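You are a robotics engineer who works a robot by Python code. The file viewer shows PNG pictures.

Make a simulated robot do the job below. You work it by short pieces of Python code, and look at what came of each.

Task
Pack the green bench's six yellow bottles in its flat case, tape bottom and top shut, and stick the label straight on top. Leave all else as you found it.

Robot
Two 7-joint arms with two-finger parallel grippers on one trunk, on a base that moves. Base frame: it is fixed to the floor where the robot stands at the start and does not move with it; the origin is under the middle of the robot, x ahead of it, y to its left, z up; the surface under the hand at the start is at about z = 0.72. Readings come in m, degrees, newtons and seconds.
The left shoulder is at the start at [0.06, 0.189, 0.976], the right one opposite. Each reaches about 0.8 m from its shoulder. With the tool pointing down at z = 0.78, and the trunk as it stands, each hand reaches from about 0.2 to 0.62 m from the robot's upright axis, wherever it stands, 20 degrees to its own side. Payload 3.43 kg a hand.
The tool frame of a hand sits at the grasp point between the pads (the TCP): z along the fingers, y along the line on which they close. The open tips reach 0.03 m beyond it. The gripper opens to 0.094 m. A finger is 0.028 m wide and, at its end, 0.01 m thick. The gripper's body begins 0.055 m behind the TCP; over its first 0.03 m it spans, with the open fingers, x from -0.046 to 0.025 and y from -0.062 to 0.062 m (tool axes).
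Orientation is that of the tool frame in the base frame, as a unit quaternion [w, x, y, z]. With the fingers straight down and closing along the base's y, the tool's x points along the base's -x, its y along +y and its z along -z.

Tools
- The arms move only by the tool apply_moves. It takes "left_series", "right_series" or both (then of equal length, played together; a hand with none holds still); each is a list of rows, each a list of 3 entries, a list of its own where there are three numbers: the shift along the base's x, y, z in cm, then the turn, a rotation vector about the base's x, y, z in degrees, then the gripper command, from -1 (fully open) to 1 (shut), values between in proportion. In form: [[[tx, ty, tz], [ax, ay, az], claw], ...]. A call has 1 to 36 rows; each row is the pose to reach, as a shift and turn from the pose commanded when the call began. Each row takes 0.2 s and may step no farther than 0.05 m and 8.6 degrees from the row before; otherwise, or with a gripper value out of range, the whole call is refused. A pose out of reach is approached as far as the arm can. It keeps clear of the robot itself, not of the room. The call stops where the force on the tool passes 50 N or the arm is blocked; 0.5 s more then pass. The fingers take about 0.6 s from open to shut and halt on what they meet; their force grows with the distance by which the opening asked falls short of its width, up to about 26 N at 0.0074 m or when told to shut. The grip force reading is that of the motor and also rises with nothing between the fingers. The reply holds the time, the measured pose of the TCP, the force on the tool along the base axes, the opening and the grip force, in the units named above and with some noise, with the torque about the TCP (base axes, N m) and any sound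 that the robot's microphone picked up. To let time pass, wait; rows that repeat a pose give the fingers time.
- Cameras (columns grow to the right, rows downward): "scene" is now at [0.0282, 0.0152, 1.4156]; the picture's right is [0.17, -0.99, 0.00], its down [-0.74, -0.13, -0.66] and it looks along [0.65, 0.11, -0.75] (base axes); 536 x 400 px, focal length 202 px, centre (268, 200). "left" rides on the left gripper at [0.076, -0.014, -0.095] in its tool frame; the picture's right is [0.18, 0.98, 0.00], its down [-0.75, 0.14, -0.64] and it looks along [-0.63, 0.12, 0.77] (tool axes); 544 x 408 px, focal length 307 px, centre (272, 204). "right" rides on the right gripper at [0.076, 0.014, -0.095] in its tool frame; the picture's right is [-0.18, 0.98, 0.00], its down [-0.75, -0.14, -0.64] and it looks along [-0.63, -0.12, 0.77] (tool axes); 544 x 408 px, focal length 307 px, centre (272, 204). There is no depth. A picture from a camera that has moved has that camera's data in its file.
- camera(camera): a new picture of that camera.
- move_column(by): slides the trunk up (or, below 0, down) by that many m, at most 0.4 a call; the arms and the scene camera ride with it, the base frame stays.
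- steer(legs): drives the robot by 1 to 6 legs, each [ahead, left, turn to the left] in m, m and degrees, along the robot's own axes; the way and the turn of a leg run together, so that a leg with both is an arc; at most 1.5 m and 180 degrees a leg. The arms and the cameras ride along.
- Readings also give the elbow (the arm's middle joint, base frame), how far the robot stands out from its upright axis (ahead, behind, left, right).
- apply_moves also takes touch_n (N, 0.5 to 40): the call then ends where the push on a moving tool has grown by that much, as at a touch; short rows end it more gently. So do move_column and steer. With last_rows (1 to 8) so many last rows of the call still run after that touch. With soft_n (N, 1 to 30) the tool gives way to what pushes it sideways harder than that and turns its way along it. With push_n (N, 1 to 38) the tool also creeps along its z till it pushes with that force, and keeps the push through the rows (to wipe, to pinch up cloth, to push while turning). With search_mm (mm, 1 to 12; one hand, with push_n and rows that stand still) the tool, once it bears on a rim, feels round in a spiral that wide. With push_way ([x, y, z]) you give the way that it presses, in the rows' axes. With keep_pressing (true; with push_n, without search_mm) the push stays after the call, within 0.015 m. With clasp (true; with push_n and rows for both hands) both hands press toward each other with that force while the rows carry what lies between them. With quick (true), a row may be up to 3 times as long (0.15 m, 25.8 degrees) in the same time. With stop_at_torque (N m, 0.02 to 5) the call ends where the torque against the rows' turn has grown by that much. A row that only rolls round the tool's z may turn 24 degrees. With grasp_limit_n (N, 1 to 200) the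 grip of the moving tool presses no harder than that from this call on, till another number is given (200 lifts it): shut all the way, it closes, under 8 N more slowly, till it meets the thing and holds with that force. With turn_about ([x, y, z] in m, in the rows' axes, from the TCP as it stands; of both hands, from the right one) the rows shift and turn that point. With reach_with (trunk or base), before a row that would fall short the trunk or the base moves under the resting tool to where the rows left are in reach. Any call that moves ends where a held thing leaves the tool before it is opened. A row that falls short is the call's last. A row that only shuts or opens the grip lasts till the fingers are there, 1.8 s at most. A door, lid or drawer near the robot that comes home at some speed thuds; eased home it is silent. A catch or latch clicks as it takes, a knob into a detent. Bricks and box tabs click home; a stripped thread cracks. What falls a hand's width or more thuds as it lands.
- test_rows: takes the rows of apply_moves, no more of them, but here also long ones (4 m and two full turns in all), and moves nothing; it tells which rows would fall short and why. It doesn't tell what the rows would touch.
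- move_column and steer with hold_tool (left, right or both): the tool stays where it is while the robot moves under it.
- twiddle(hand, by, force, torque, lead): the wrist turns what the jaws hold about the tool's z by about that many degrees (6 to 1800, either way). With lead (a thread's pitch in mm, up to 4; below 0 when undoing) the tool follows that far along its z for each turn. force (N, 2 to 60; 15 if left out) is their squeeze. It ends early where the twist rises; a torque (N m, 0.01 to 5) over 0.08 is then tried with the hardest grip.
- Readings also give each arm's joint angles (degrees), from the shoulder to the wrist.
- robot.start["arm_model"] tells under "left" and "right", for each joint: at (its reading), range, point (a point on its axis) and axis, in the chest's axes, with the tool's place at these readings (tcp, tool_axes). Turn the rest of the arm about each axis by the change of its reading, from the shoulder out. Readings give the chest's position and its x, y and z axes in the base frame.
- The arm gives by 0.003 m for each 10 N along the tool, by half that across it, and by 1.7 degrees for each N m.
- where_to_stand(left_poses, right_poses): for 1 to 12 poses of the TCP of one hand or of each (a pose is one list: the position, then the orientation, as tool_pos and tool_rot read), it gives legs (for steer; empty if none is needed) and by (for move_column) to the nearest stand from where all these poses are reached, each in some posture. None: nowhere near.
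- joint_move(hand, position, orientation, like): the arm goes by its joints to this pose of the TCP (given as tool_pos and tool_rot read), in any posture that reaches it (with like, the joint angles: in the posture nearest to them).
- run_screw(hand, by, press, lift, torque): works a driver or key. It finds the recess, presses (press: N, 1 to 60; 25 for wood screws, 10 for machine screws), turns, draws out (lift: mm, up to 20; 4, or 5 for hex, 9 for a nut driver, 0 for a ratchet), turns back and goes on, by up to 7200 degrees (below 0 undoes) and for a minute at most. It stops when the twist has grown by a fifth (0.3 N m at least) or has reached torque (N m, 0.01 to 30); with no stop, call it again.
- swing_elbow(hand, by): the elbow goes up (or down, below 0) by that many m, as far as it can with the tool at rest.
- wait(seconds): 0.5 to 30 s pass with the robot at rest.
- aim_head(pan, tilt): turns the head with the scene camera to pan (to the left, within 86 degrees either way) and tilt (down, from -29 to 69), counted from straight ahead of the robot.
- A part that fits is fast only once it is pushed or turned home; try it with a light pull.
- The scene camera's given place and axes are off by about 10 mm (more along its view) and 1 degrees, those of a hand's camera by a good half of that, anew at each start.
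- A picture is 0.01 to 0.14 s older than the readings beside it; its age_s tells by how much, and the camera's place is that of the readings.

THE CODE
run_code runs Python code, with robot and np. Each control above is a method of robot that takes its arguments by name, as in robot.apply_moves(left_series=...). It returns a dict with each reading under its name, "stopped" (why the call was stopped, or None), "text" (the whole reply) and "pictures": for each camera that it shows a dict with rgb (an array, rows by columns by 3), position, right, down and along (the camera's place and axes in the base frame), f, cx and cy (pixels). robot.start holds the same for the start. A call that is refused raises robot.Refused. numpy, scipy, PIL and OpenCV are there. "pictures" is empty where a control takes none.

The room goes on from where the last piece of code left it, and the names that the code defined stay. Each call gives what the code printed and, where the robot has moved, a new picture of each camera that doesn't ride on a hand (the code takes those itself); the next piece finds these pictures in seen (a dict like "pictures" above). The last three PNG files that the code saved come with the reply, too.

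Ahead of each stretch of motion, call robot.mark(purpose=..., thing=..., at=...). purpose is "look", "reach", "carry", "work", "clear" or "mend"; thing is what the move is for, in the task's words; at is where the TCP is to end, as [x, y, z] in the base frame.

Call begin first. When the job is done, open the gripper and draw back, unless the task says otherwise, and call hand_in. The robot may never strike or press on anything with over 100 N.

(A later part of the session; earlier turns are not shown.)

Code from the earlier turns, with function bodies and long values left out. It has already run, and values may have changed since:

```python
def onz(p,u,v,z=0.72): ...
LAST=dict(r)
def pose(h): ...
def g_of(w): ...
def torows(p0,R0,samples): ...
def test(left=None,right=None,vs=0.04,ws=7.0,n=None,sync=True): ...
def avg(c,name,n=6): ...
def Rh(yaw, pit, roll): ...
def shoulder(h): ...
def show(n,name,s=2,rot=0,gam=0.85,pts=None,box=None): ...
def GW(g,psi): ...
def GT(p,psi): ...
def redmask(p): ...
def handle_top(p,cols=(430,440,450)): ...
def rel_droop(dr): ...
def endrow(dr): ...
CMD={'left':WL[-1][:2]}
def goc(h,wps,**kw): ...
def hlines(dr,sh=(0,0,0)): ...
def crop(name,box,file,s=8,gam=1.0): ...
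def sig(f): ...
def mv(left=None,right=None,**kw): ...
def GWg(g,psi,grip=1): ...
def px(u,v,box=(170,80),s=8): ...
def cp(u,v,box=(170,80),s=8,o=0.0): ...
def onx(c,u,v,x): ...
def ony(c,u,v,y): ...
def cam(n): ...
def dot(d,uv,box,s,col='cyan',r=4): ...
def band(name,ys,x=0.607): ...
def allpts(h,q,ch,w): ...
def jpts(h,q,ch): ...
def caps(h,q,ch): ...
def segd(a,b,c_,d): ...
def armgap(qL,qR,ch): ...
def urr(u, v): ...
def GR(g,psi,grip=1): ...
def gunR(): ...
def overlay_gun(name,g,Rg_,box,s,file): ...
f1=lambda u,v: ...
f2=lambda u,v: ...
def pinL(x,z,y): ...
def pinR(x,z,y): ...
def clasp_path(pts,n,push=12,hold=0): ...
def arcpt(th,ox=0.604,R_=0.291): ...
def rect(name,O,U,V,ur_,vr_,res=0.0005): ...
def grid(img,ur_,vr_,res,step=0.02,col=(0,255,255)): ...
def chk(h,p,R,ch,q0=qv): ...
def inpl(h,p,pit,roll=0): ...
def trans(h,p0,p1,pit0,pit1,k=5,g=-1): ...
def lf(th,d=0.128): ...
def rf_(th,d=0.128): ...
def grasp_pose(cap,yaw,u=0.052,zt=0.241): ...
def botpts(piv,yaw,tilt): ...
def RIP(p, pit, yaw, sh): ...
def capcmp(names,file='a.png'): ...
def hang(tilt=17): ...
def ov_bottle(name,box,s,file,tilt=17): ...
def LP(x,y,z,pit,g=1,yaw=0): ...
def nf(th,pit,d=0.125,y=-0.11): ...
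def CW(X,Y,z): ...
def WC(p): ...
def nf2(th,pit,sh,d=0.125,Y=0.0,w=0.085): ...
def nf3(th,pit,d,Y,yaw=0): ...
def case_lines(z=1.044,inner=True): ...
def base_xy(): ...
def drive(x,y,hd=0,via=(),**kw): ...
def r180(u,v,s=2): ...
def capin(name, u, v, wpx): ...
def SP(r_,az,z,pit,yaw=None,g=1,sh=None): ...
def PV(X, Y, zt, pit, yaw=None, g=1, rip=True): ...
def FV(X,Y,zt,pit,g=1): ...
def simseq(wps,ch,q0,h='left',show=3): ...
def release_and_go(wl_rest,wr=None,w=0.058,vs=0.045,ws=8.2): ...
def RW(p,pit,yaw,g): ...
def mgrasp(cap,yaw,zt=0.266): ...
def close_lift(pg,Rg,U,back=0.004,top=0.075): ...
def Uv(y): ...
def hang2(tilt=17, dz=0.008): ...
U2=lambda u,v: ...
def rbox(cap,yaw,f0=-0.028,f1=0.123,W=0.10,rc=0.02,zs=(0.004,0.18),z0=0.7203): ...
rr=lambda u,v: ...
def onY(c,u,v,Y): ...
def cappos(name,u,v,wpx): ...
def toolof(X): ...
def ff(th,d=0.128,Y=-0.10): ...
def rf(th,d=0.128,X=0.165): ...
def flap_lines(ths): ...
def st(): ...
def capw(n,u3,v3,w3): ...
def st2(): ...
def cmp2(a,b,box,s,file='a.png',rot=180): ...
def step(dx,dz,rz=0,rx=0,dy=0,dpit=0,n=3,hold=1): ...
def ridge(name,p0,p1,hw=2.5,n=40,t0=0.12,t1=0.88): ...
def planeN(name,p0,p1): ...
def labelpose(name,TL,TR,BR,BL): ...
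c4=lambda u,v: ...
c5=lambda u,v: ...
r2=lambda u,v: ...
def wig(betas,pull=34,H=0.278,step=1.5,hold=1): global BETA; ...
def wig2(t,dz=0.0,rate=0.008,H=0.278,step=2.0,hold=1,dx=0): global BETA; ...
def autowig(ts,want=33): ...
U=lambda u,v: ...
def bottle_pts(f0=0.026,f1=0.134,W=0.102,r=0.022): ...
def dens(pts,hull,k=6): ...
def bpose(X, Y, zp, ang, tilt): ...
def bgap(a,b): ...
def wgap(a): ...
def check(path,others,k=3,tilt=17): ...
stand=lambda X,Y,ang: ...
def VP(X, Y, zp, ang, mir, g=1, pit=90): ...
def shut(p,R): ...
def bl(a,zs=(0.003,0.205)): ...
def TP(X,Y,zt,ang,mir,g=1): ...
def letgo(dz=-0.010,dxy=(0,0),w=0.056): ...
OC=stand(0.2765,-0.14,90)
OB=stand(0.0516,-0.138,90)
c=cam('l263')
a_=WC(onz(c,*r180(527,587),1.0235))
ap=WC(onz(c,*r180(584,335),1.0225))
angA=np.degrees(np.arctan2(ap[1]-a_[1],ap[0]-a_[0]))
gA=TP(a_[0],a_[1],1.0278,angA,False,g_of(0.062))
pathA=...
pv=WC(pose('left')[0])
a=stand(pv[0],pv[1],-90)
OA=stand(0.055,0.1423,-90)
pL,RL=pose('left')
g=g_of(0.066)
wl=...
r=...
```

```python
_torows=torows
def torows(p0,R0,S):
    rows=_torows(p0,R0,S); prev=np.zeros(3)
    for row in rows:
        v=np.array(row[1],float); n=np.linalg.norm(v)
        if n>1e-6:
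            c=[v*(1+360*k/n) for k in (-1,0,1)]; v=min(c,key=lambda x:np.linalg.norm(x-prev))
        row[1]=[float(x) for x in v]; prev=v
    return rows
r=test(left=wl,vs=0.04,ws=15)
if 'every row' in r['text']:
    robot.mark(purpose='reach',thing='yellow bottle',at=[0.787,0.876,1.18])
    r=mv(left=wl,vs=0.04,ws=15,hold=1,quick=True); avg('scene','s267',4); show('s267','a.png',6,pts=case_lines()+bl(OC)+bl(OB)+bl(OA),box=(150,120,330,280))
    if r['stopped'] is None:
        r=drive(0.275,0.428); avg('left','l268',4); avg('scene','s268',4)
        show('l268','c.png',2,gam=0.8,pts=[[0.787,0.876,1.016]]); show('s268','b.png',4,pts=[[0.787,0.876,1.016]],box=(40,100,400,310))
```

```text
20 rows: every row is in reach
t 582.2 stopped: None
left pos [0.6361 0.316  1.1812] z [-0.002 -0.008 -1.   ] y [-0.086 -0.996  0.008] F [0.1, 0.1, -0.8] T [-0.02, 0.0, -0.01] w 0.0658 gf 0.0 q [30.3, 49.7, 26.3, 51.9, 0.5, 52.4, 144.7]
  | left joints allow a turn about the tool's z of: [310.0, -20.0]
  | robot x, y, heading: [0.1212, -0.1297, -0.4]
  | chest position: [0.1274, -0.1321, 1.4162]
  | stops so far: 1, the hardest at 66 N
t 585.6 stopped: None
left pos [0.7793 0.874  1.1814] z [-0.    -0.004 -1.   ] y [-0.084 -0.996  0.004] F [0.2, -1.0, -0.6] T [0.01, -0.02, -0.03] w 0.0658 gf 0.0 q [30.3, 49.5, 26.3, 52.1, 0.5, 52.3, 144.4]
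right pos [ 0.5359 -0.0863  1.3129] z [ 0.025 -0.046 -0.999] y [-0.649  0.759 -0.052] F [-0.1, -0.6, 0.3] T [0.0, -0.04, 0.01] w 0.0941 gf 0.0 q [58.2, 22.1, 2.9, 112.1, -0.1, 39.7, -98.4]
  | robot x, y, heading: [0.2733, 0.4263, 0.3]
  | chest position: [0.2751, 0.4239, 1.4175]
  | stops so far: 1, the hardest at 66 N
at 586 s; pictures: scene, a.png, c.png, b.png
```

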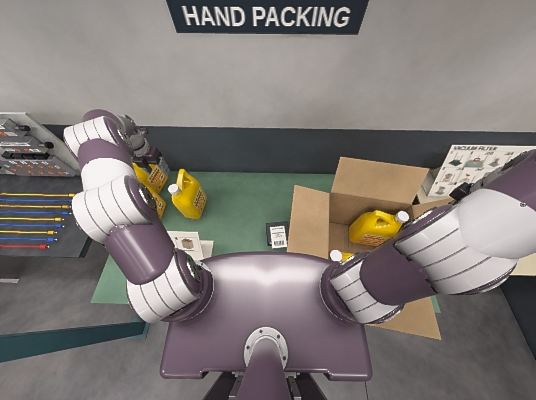

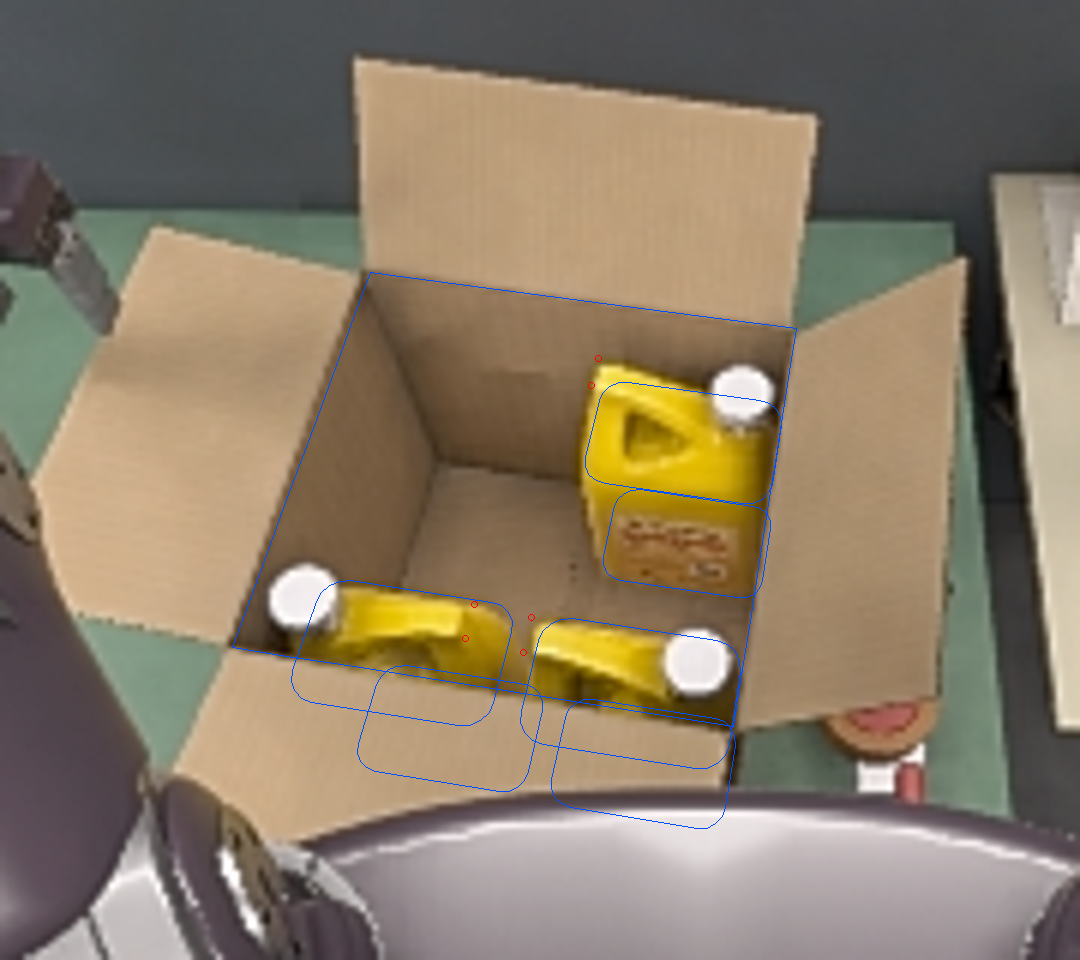

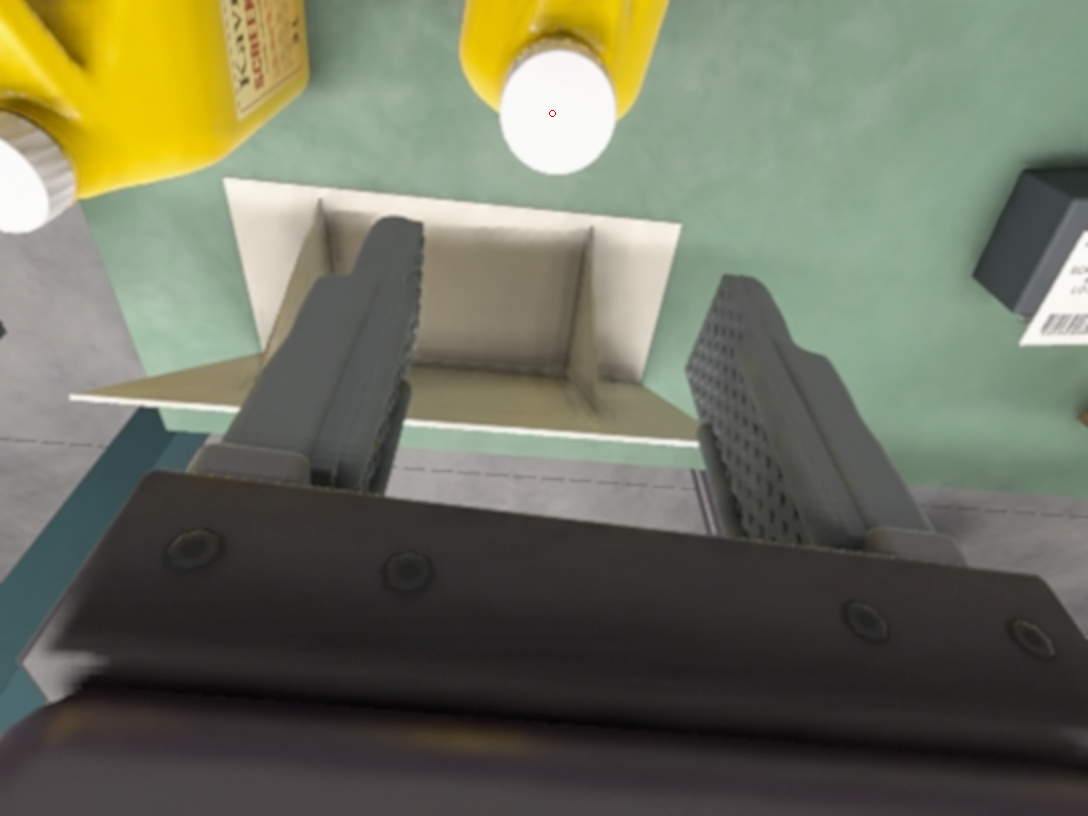

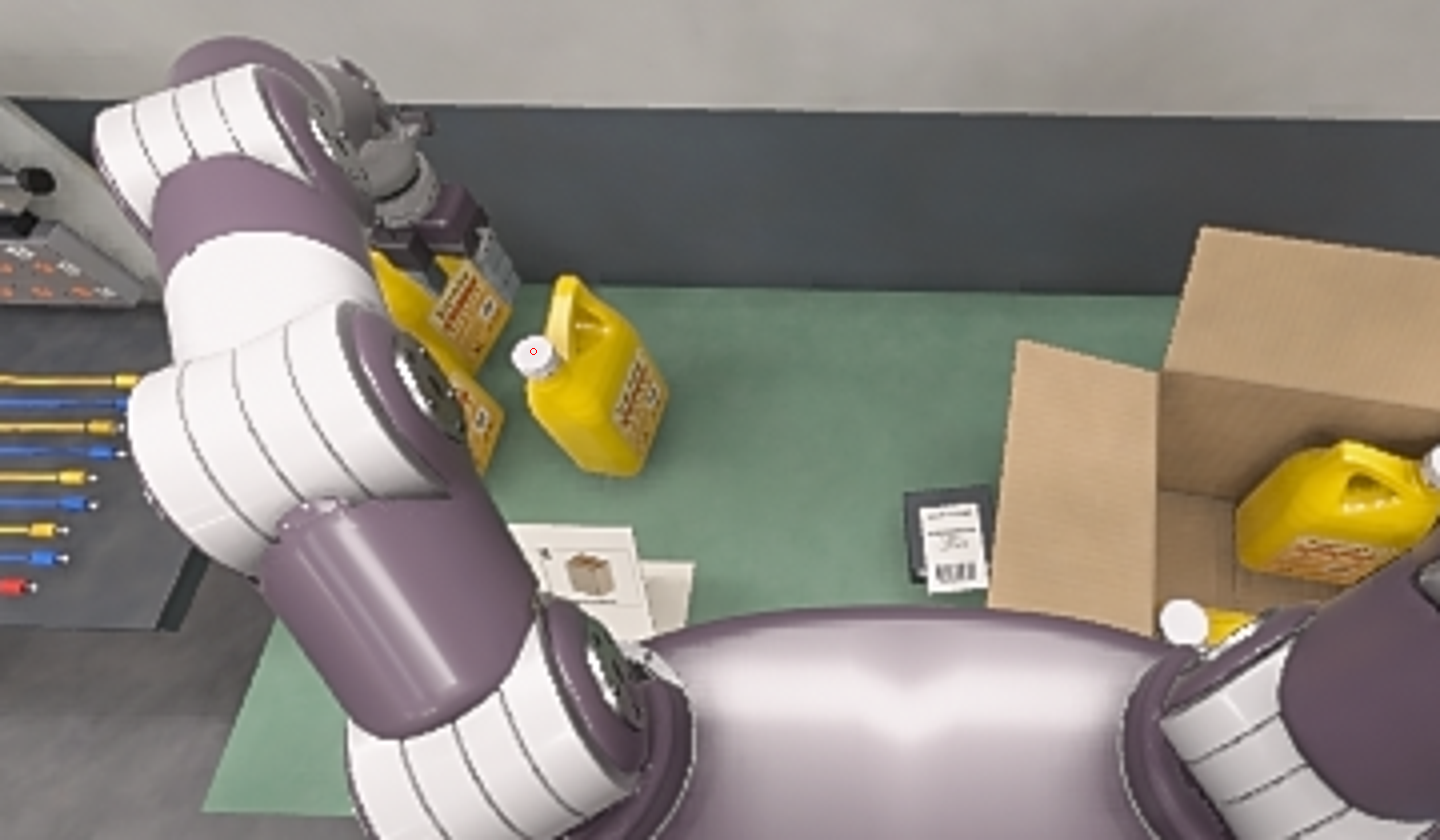

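```python
import inspect
show('l268','a.png',s=2)
show('s268','b.png',s=2)
c=cam('l268'); print(onz(c,558/2,111/2,1.016)); s=cam('s268'); print(onz(s,535/4+40,355/4+100,1.016), onz(s,568/4+40,281/4+100,1.016))
print(pose('left')[0], CMD)
```

```text
[0.7879 0.874  1.016 ]
[0.7826 0.8737 1.016 ] [0.8903 0.8581 1.016 ]
[0.7793 0.874  1.1814] {}
at 586 s; pictures: a.png, b.png
```

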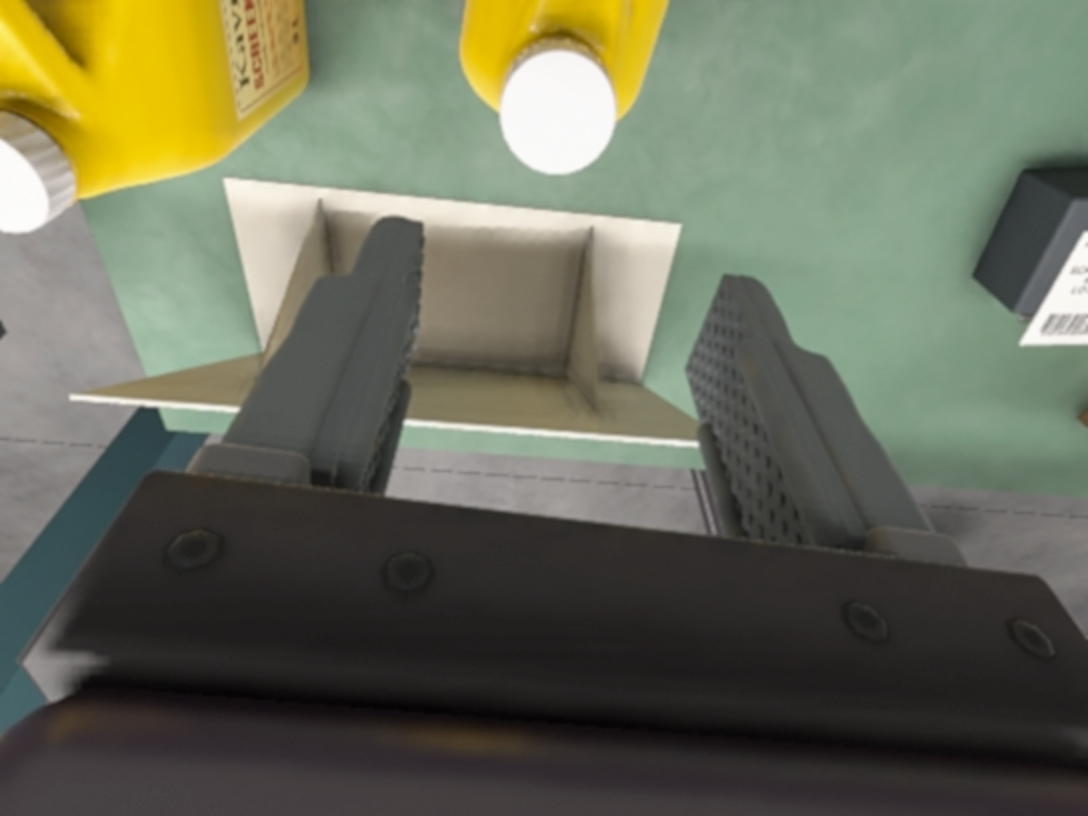

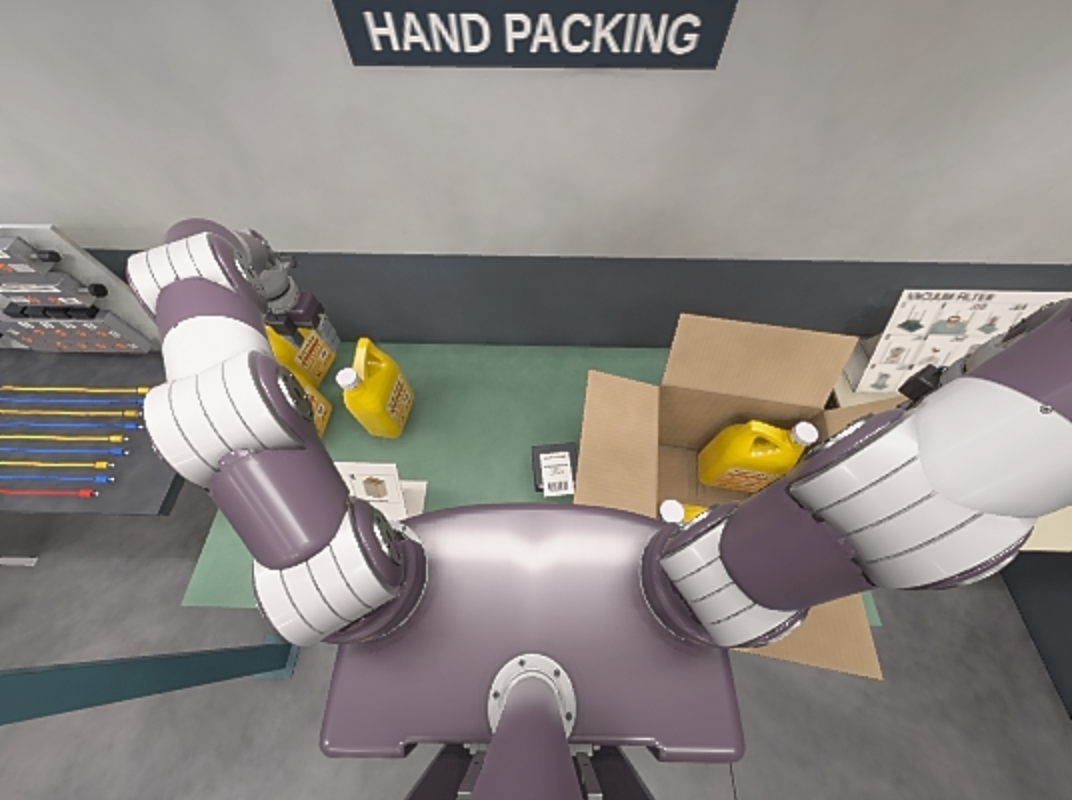

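```python
cap=np.array([0.7879,0.874,1.016])
def bench_lines(cap,yaw):
    U=Uv(yaw); V=np.cross([0,0,1],U); L=[]
    for z in (0.7203,0.7203+0.2):
        c=[np.array([cap[0],cap[1],z])+U*a+V*b for a,b in ((-0.031,-0.051),(0.129,-0.051),(0.129,0.051),(-0.031,0.051),(-0.031,-0.051))]
        L+= [np.array([c[i],c[i+1]]) for i in range(4)]
    L.append(np.array([cap,cap+U*0.1]))
    return L
show('l268','a.png',s=4,pts=bench_lines(cap,-7),box=(190,0,380,140))
show('s268','b.png',s=6,pts=bench_lines(np.array([0.7826,0.8737,1.016]),-7),box=(140,150,240,240))
```

```text
at 586 s; pictures: a.png, b.png
```

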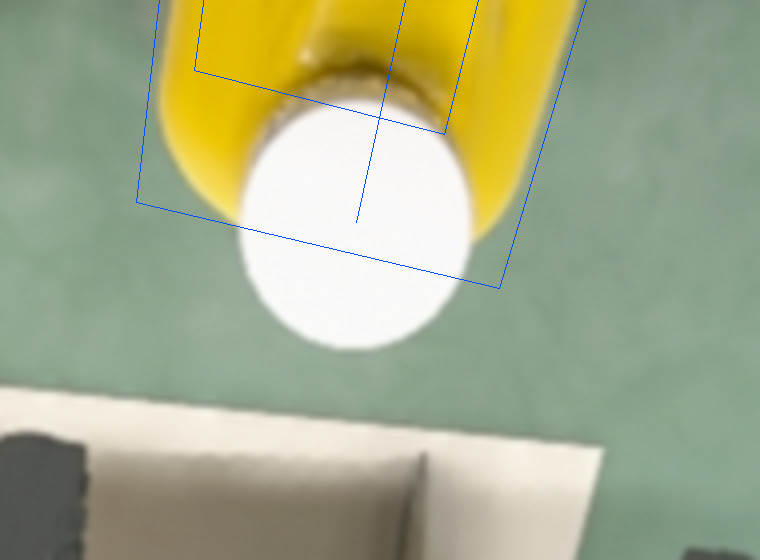

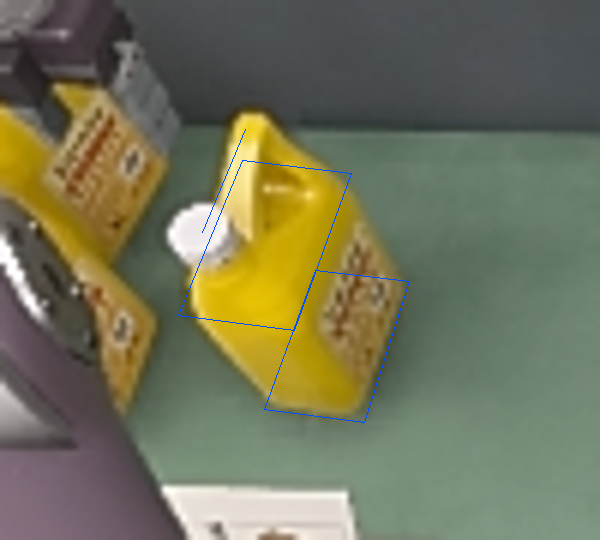

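```python
pg,Rg=mgrasp(cap,-7,zt=0.270); print(pg)
robot.mark(purpose='reach',thing='yellow bottle',at=list(pg.round(3)))
r=mv(left=[(pg+[0,0,0.04],Rg,g_of(0.066))],vs=0.03,hold=1)
avg('left','l270',3); show('l270','a.png',s=2,pts=[cap])
```

```text
[0.7889 0.8739 1.0203]
t 587.2 stopped: None
left pos [0.7906 0.8768 1.0593] z [-0.002 -0.006 -1.   ] y [-0.118 -0.993  0.006] F [0.5, 0.2, 0.0] T [-0.02, 0.0, -0.05] w 0.0658 gf 0.1 q [29.6, 70.5, 22.9, 39.9, 0.3, 46.9, 143.2]
  | left joints allow a turn about the tool's z of: [310.0, -20.0]
  | robot x, y, heading: [0.2734, 0.4263, 0.3]
  | chest position: [0.2748, 0.426, 1.4169]
  | stops so far: 1, the hardest at 66 N
at 587 s; pictures: scene, a.png
```

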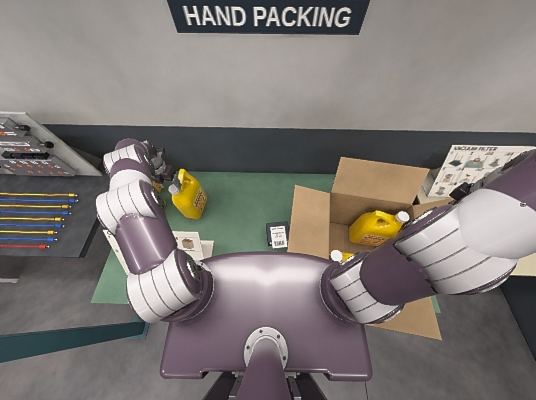

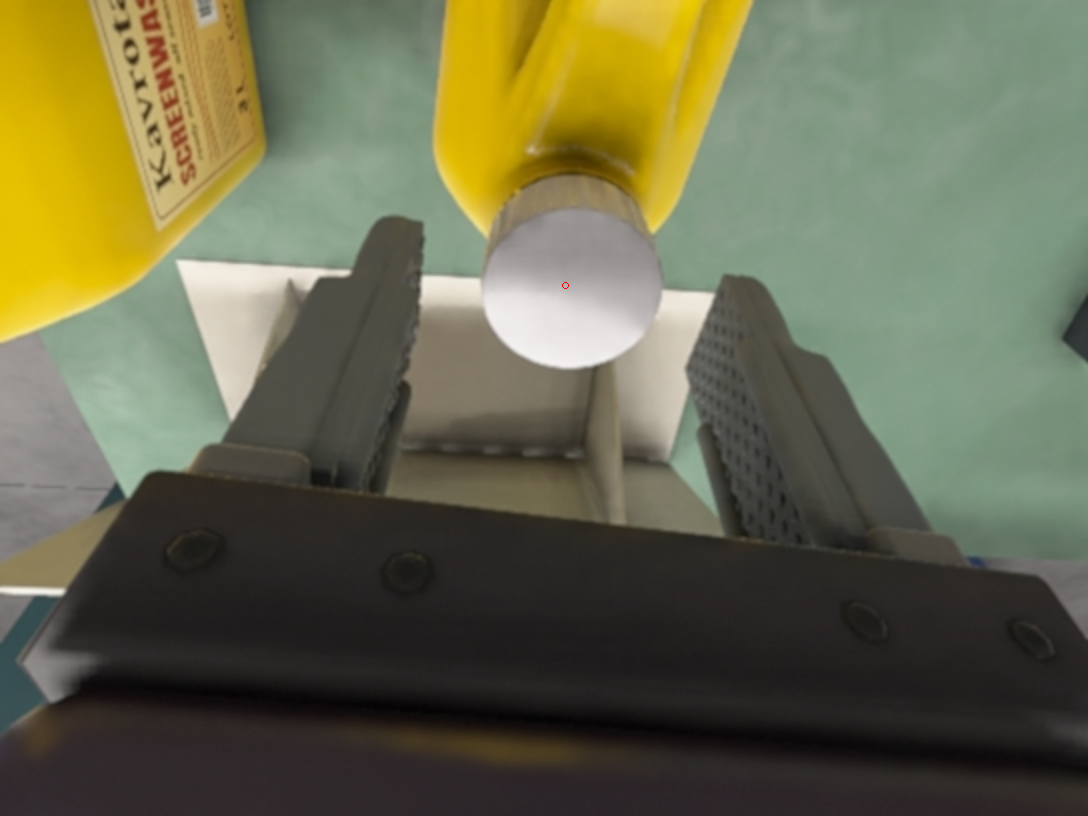

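```python
c=cam('l270'); cap2=onz(c,572/2,288/2,1.016); print(cap2)
pg,Rg=mgrasp(cap2,-7,zt=0.270); CMD.clear()
r=mv(left=[(pg,Rg,g_of(0.064))],vs=0.02,touch_n=8,quiet=True); st(); print(pose('left')[0])
if r['stopped'] is None:
    shut(pg,Rg); print(pose('left')[0], LAST['left_joint angles'])
```

```text
[0.7872 0.8723 1.016 ]
t 589.2 None TCP [0.2503 0.8982 1.0201] F [-0.7 -0.2  0.4] T [0.01, 0.01, -0.02] w 0.064 0.0
[0.788  0.8719 1.0201]
t 590.4 None TCP [0.2499 0.8998 1.0217] F [-1.   3.1  0. ] T [-0.22, 0.0, 0.02] w 0.0451 26.4
[0.7878 0.8735 1.0217] [29.4, 76.6, 22.1, 36.8, 0.3, 44.2, 143.1]
at 590 s; pictures: scene
```

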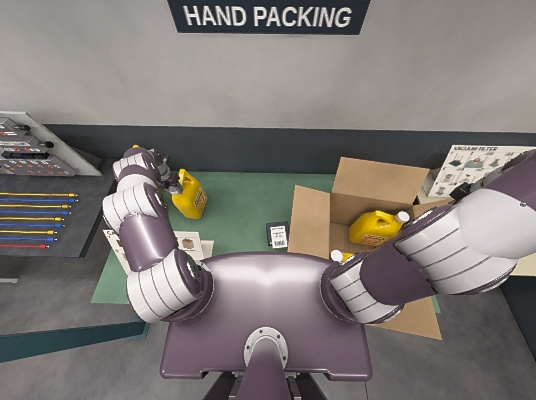

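```python
print(shoulder('left'))
U=Uv(-7)
W1=[(pg+U*0.003+[0,0,0.02],Rg,1),(pg+U*0.004+[0,0,0.04],Rg,1),(pg+U*0.003+[0,0,0.075],Rg,1)]
W2=[SP(0.51,28.5,1.15,90,173),SP(0.47,25,1.24,90,160),SP(0.425,19,1.30,90,125),SP(0.39,13,1.335,90,80),SP(0.37,7,1.35,90,35),SP(0.365,2,1.36,90,-8)]
W3=[SP(0.37,-8,1.40,82,-25),SP(0.38,-22,1.435,77,-50),SP(0.385,-36,1.44,76,-75),SP(0.39,-48,1.44,76,-98.8)]
r=test(left=W1+W2+W3)
for w in W2+W3: print(w[0].round(3), WC(w[0]).round(3))
```

```text
[0.334  0.6162 1.4155]
44 rows: left hand would fall short: row 34, 35, 36 (row 34: joint 6 at its end (1 is at the shoulder); short by 0.011 m and 3.0 degrees; no clear posture reaches the last pose from here; it does with the base 0.1 m ahead and 0.0 to the left; it does with the tool turned by [2.0, 14.0, -4.0] degrees about the base axes; with reach_with the robot looks for a place from which the rows are in reach)
[0.782 0.86  1.15 ] [0.246 0.885 1.15 ]
[0.76  0.815 1.24 ] [0.231 0.838 1.24 ]
[0.736 0.755 1.3  ] [0.217 0.774 1.3  ]
[0.714 0.704 1.335] [0.203 0.721 1.335]
[0.701 0.661 1.35 ] [0.197 0.677 1.35 ]
[0.699 0.629 1.36 ] [0.199 0.644 1.36 ]
[0.7   0.565 1.4  ] [0.211 0.581 1.4  ]
[0.686 0.474 1.435] [0.211 0.489 1.435]
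[0.645 0.39  1.44 ] [0.183 0.4   1.44 ]
[0.595 0.326 1.44 ] [0.143 0.33  1.44 ]
at 590 s; pictures: scene
```

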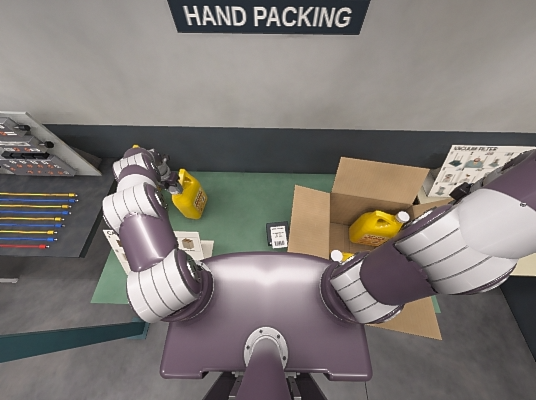

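```python
for r_,az,z,pit,yaw in [(0.38,-50,1.435,75,-98.8),(0.37,-50,1.435,76,-98.8),(0.39,-52,1.435,73,-98.8),(0.39,-52,1.435,76,-85)]:
    W3=[SP(0.37,-8,1.40,82,-25),SP(0.375,-22,1.43,77,-50),SP(0.375,-36,1.435,76,-72),SP(r_,az,z,pit,yaw)]
    print(r_,az,z,pit,yaw); r=test(left=W1+W2+W3)
```

```text
0.38 -50 1.435 75 -98.8
44 rows: every row is in reach
0.37 -50 1.435 76 -98.8
44 rows: every row is in reach
0.39 -52 1.435 73 -98.8
44 rows: every row is in reach
0.39 -52 1.435 76 -85
42 rows: every row is in reach
at 590 s; pictures: scene
```

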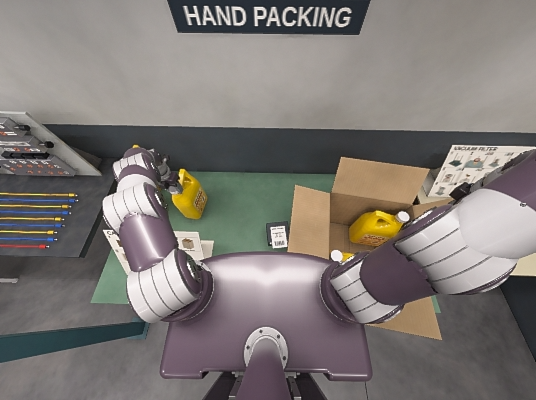

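```python
robot.mark(purpose='carry',thing='yellow bottle',at=list(CW(0.164,-0.139,1.034).round(3)))
r=mv(left=W1,vs=0.009,quiet=True); st()
avg('left','l271',1)
if r['stopped'] is None and LAST['left_ft_force'][2]<-25:
    r=mv(left=W2,vs=0.02,ws=6.5,quiet=True); st(); print(LAST['left_joint angles'])
    avg('left','l272',2); capcmp(['l271','l272'],'a.png'); avg('scene','s272',2); show('s272','b.png',s=2)
```

```text
t 593.5 None TCP [0.2536 0.8984 1.0954] F [ -0.8  -1.3 -30.8] T [0.02, -0.11, 0.02] w 0.0446 24.8
t 601.3 None TCP [0.2005 0.6436 1.3616] F [ -0.3   0.8 -30.5] T [0.06, 0.05, -0.01] w 0.0446 25.2
[1.5, 6.1, 22.5, 97.1, -0.2, 54.6, -9.9]
at 602 s; pictures: scene, a.png, b.png
```

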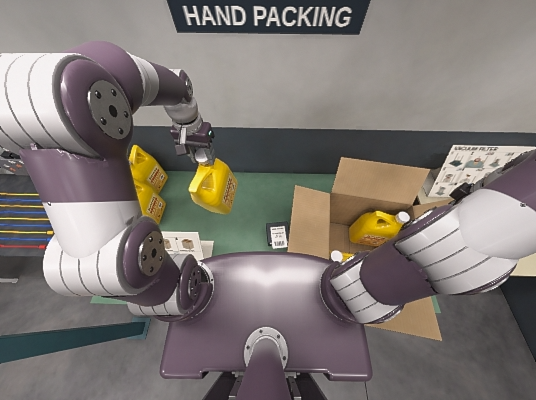

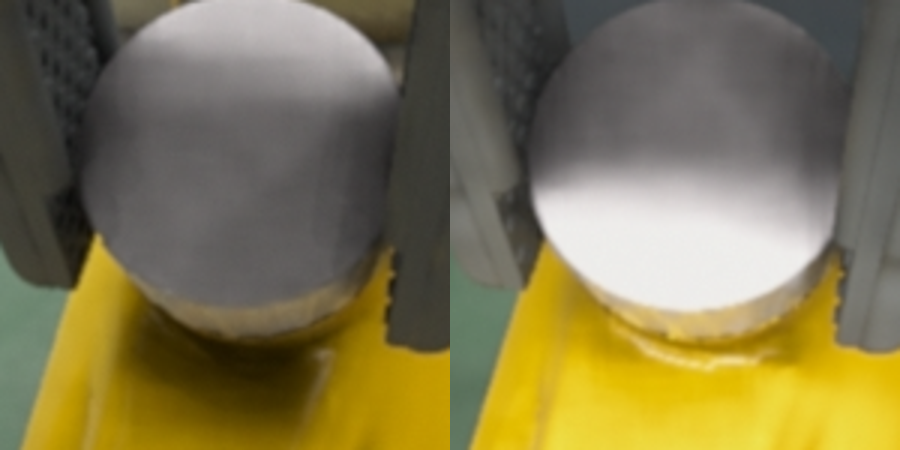

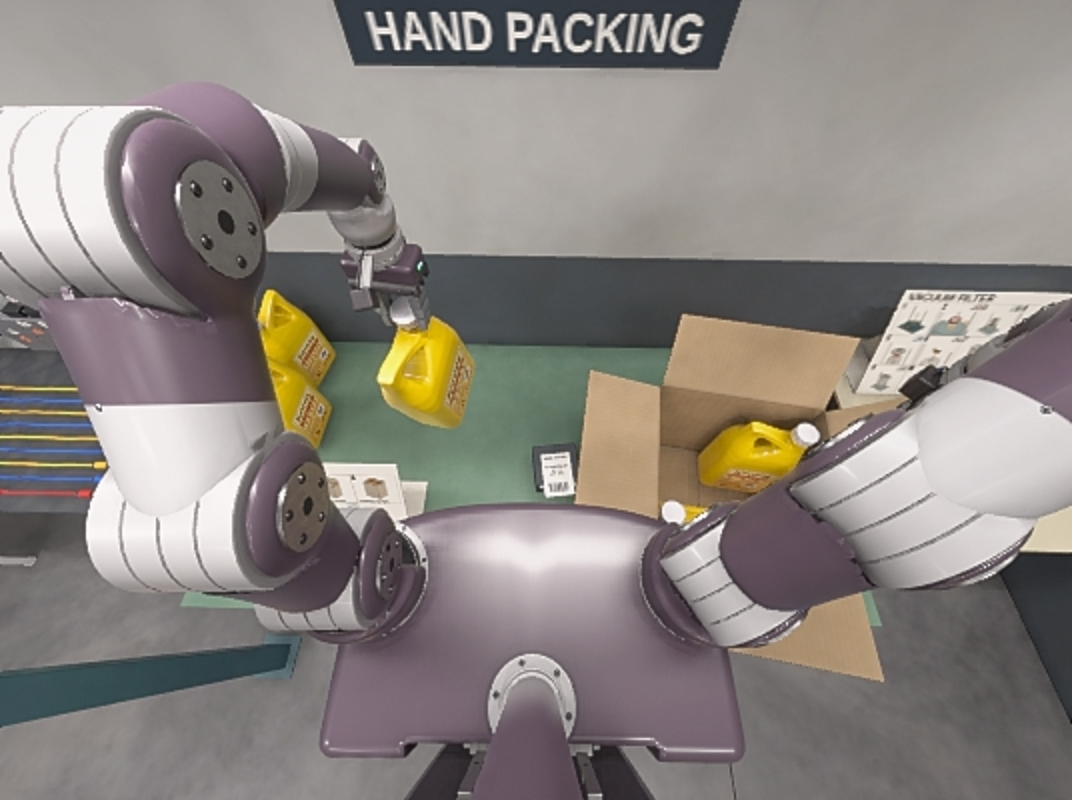

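```python
W3=[SP(0.37,-8,1.40,82,-25),SP(0.375,-22,1.43,77,-50),SP(0.375,-36,1.437,76,-72),SP(0.375,-50,1.437,76,-98.8)]
r=mv(left=W3,vs=0.018,ws=6,quiet=True); st(); print(pose('left')[0],LAST['left_joint angles'])
avg('left','l273',1)
if r['stopped'] is None and pose('left')[0][2]>1.43:
    r=drive(0.25,0.07); st()
    avg('left','l274',3); capcmp(['l272','l273','l274'],'a.png'); avg('scene','s274',3); show('s274','b.png',s=2); show('l274','c.png',s=2,rot=180)
```

```text
t 605.7 None TCP [0.1466 0.3554 1.4366] F [ -0.1  -0.  -30. ] T [0.2, -0.04, 0.02] w 0.0444 24.9
[0.6025 0.3513 1.4366] [-39.3, 12.5, -7.2, 112.0, 12.4, 54.5, -56.0]
t 609.2 stopped: None
left pos [ 0.5785 -0.0022  1.4371] z [ 0.006 -0.236 -0.972] y [ 1.     0.027 -0.   ] F [0.8, 0.5, -30.9] T [0.32, 0.05, 0.02] w 0.0444 gf 24.8 q [-39.0, 12.9, -8.7, 112.7, 12.6, 54.8, -56.2]
right pos [ 0.516  -0.4397  1.316 ] z [ 0.024 -0.049 -0.999] y [-0.647  0.76  -0.053] F [-0.2, -0.2, -0.3] T [0.03, 0.01, -0.03] w 0.0941 gf 0.0 q [58.1, 21.8, 3.0, 112.4, -0.1, 39.6, -98.3]
  | robot x, y, heading: [0.2532, 0.0695, 0.2]
  | chest position: [0.2549, 0.0689, 1.4204]
  | stops so far: 1, the hardest at 66 N
t 609.2 None TCP [0.177  0.0023 1.4371] F [  0.7   0.6 -30.9] T [0.32, 0.05, 0.02] w 0.0444 24.8
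at 610 s; pictures: scene, a.png, b.png, c.png
```

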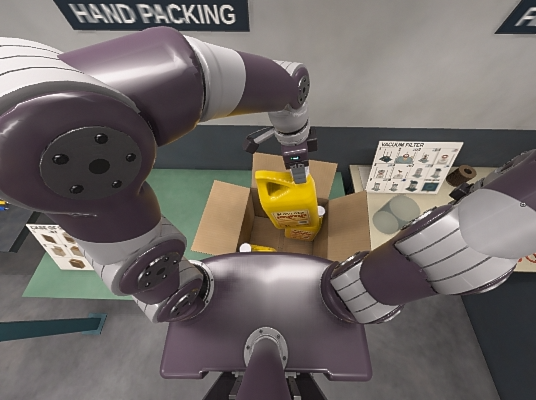

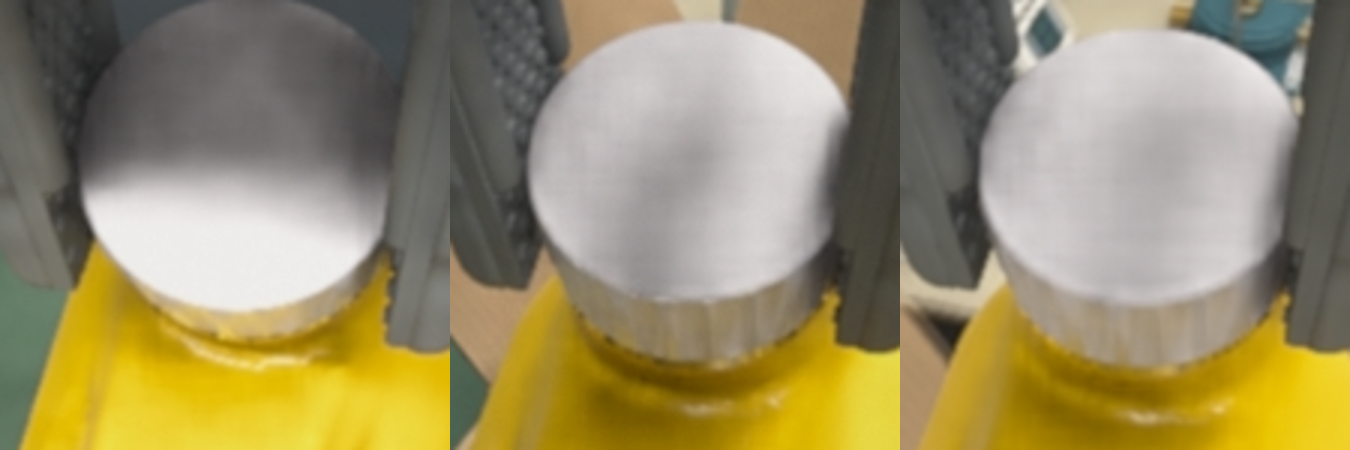

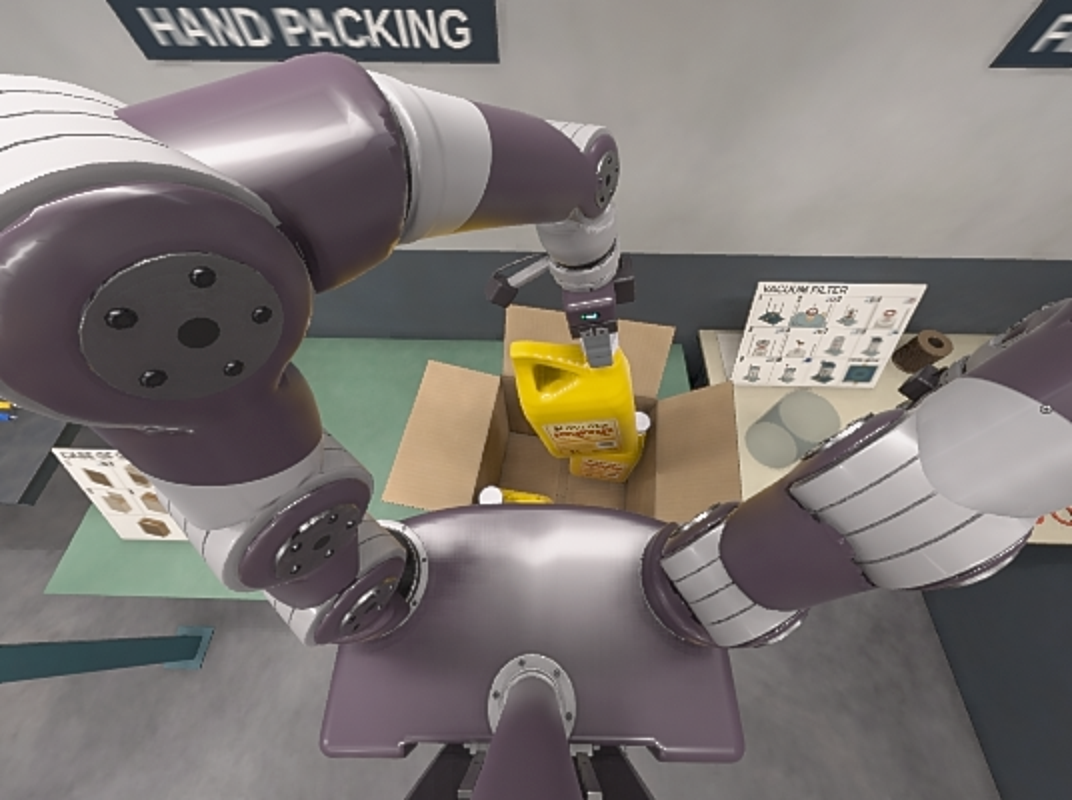

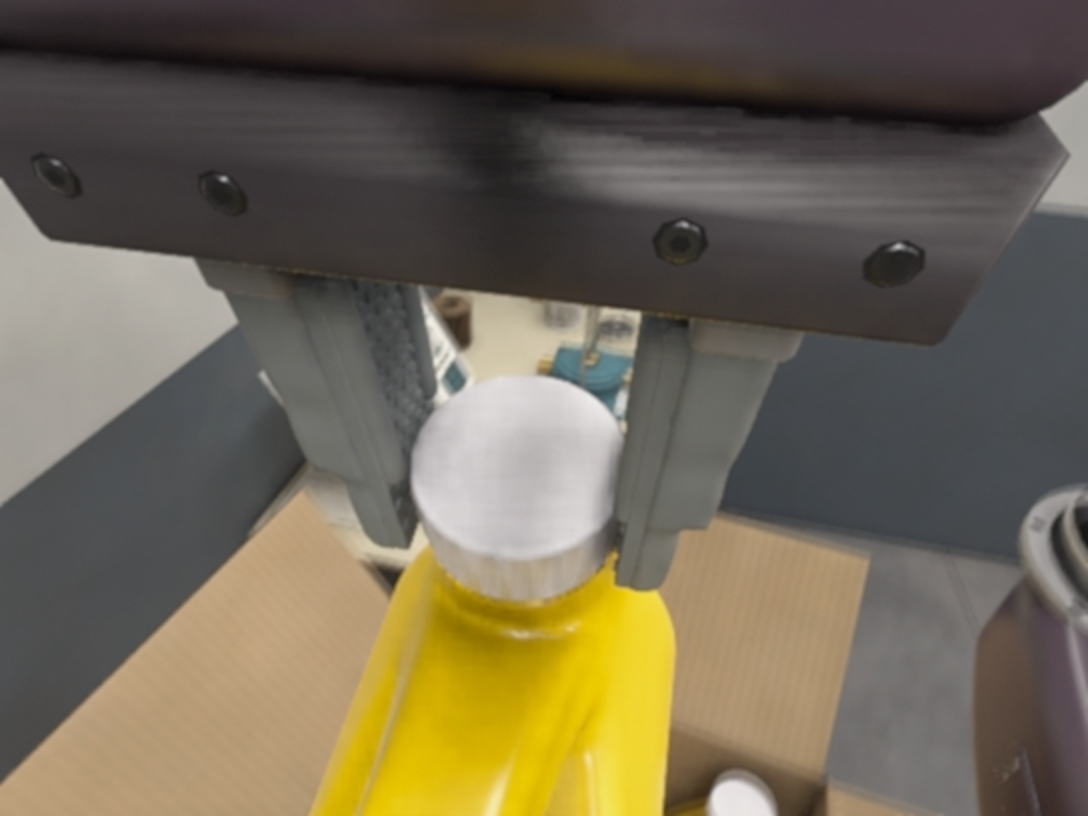

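```python
c=cam('l274'); u,v=r180(741,803); print('B cap',WC(onz(c,u,v,1.0235)))
s=cam('s274'); print('C cap',WC(onz(s,641/2,421/2,1.0235)),'A cap',WC(onz(s,490/2,496/2,1.0235)))
X0=0.164
check([(X0,-0.05,1.40,90),(X0,-0.05,1.30,90),(X0,-0.058,1.21,90)],dict(A=OA,B=OB,C=OC),k=2)
Wa=[VP(0.170,-0.03,1.39,90,True,pit=76),VP(X0,-0.048,1.35,90,True,pit=76),VP(X0,-0.052,1.30,90,True,pit=76)]
Wb=[VP(X0,-0.058,1.21,90,True,pit=76)]
Wc=[VP(X0,-0.10,1.13,90,True,pit=83),VP(X0,-0.138,1.06,90,True,pit=90),VP(X0,-0.139,1.008,90,True,pit=90)]
r=test(left=Wa+Wb+Wc)
```

```text
B cap [ 0.0549 -0.1468  1.0235]
C cap [ 0.2766 -0.1434  1.0235] A cap [0.0581 0.1483 1.0235]
[ 0.164 -0.05   1.4   90.   ] {'A': 0.077, 'B': 0.074, 'C': 0.075} {}
[ 0.164 -0.05   1.35  90.   ] {'A': 0.065, 'B': 0.044, 'C': 0.044} {}
[ 0.164 -0.05   1.3   90.   ] {'A': 0.053, 'B': 0.029, 'C': 0.029} {'right': 0.012}
[ 0.164 -0.054  1.255 90.   ] {'A': 0.045, 'B': 0.016, 'C': 0.016} {'right': 0.008}
[ 0.164 -0.058  1.21  90.   ] {'A': 0.038, 'B': 0.01, 'C': 0.011} {'right': 0.004}
12 rows: every row is in reach
at 610 s; pictures: scene
```

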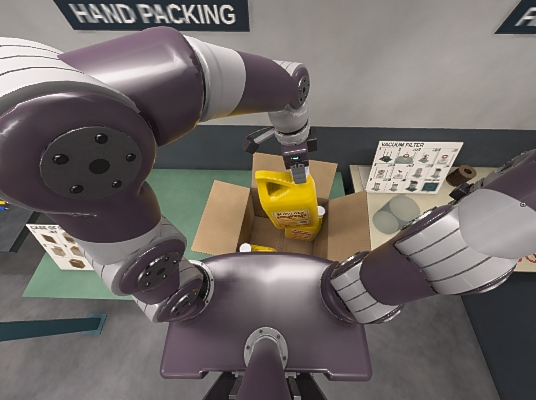

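```python
X0=0.165
Wa=[VP(0.170,-0.03,1.39,90,True,pit=76),VP(X0,-0.046,1.35,90,True,pit=76),VP(X0,-0.050,1.30,90,True,pit=76)]
r=mv(left=Wa,vs=0.015,ws=3,quiet=True); st(); print(pose('left')[1].as_matrix()[:,1:].T.round(3))
avg('scene','s275',2); show('s275','a.png',s=4,box=(200,120,380,290))
if abs(LAST['left_ft_force'][2]+30.6)<3:
    r=mv(left=[VP(X0,-0.058,1.21,90,True,pit=76)],vs=0.01,touch_n=12,quiet=True); st()
    avg('scene','s276',2); show('s276','b.png',s=4,box=(200,120,380,290)); avg('left','l276',2); show('l276','c.png',s=2,rot=180)
```

```text
t 613.6 None TCP [ 0.1639 -0.0454  1.3197] F [ -0.   -0.4 -29.9] T [0.11, 0.04, 0.02] w 0.0444 24.1
[[ 0.989 -0.151 -0.002]
 [-0.037 -0.234 -0.972]]
t 617.9 None TCP [ 0.1646 -0.0533  1.2296] F [  0.3  -0.8 -30. ] T [0.1, -0.05, 0.0] w 0.0444 24.8
at 618 s; pictures: scene, a.png, b.png, c.png
```

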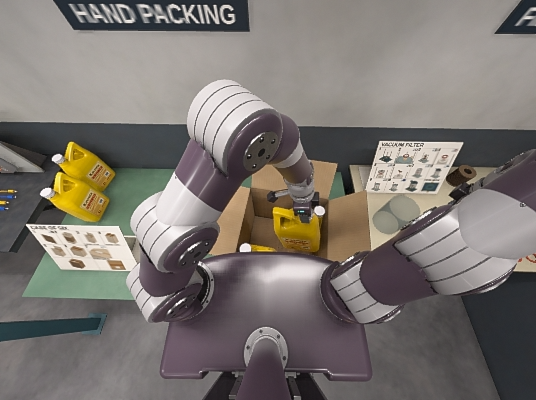

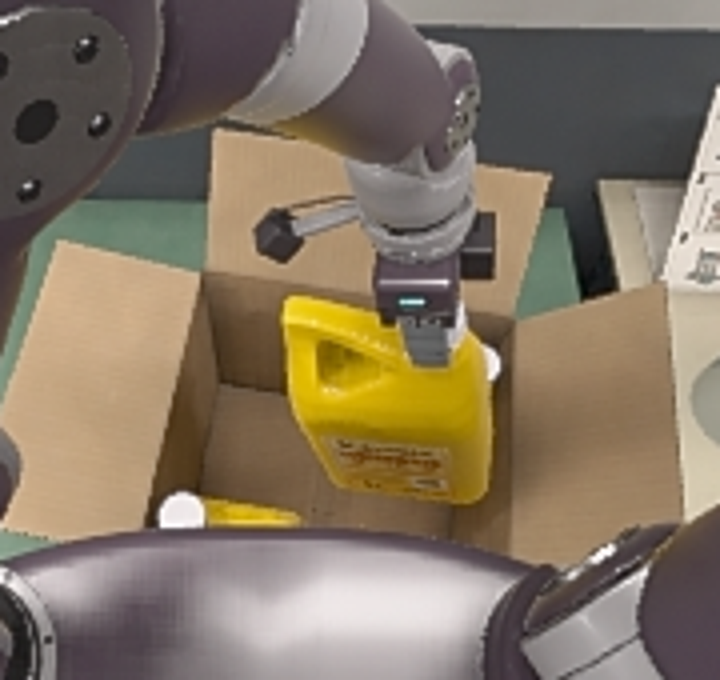

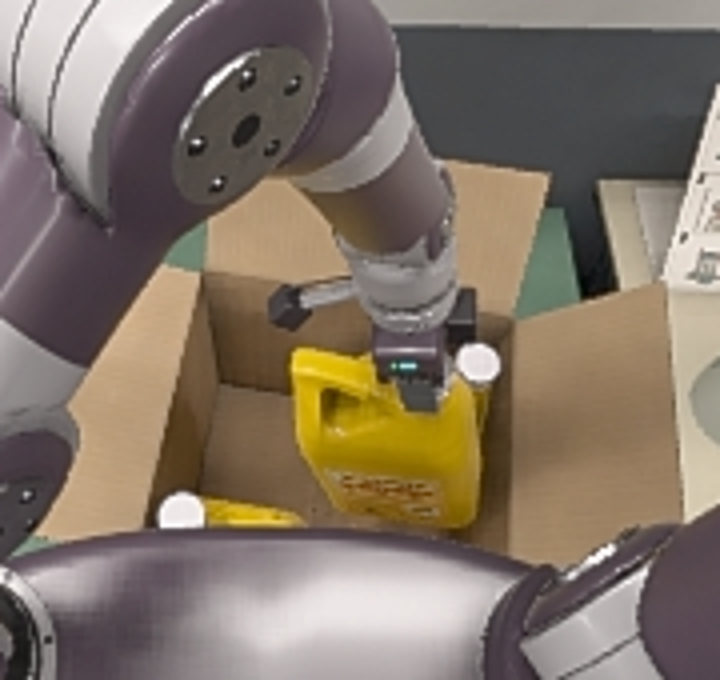

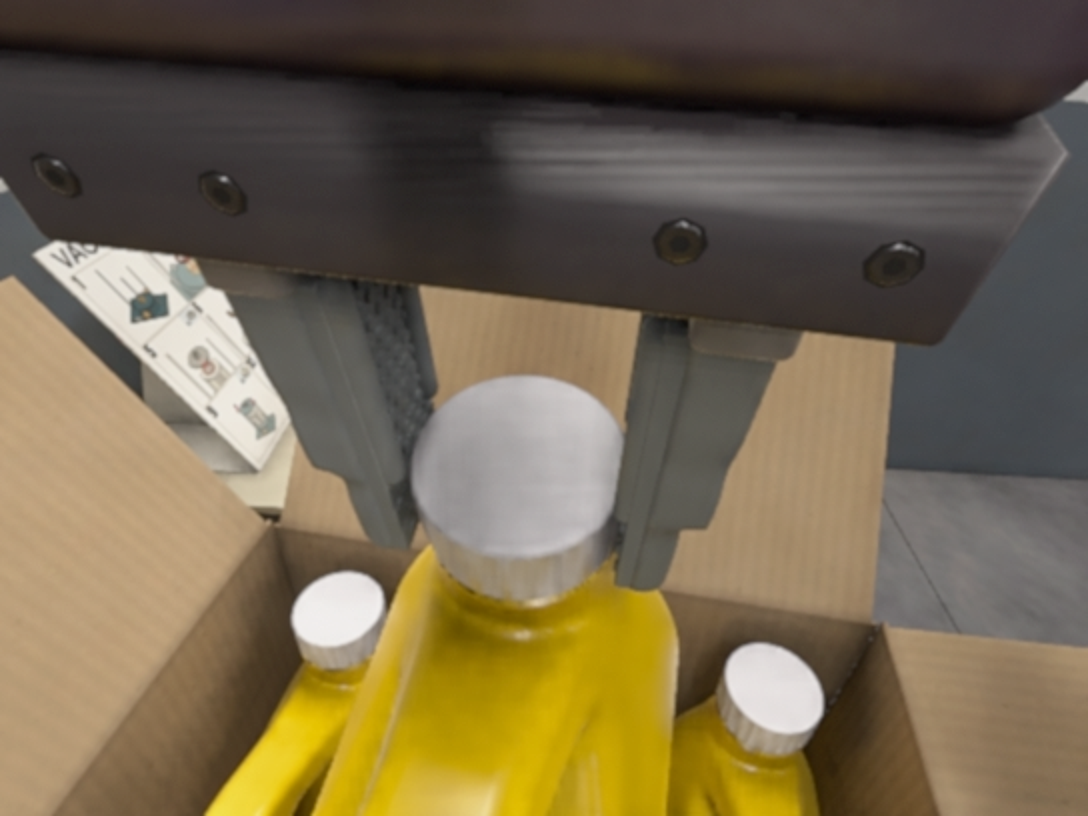

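```python
r=mv(left=[VP(X0,-0.10,1.14,90,True,pit=82),VP(X0,-0.135,1.07,90,True,pit=89)],vs=0.012,ws=2,quiet=True); st()
if r['stopped'] is None and LAST['left_ft_force'][2]<-20:
    r=mv(left=[VP(X0,-0.139,1.045,90,True),VP(X0,-0.139,1.005,90,True)],vs=0.008,touch_n=20,quiet=True); st()
avg('left','l277',2); show('l277','a.png',s=2,rot=180)
```

```text
t 621.2 None TCP [ 0.1635 -0.1338  1.088 ] F [  0.    5.8 -29.5] T [0.23, -0.03, 0.14] w 0.0444 24.9
t 624.5 stopped in row 9 (left hand): the force on the tool changed by as much as was asked; the commanded pose now lies on the row's line, as far along as the tool got TCP [ 0.1652 -0.1396  1.036 ] F [ -0.7   3.2 -29.2] T [0.04, 0.01, 0.19] w 0.0444 24.9
at 625 s; pictures: scene, a.png
```

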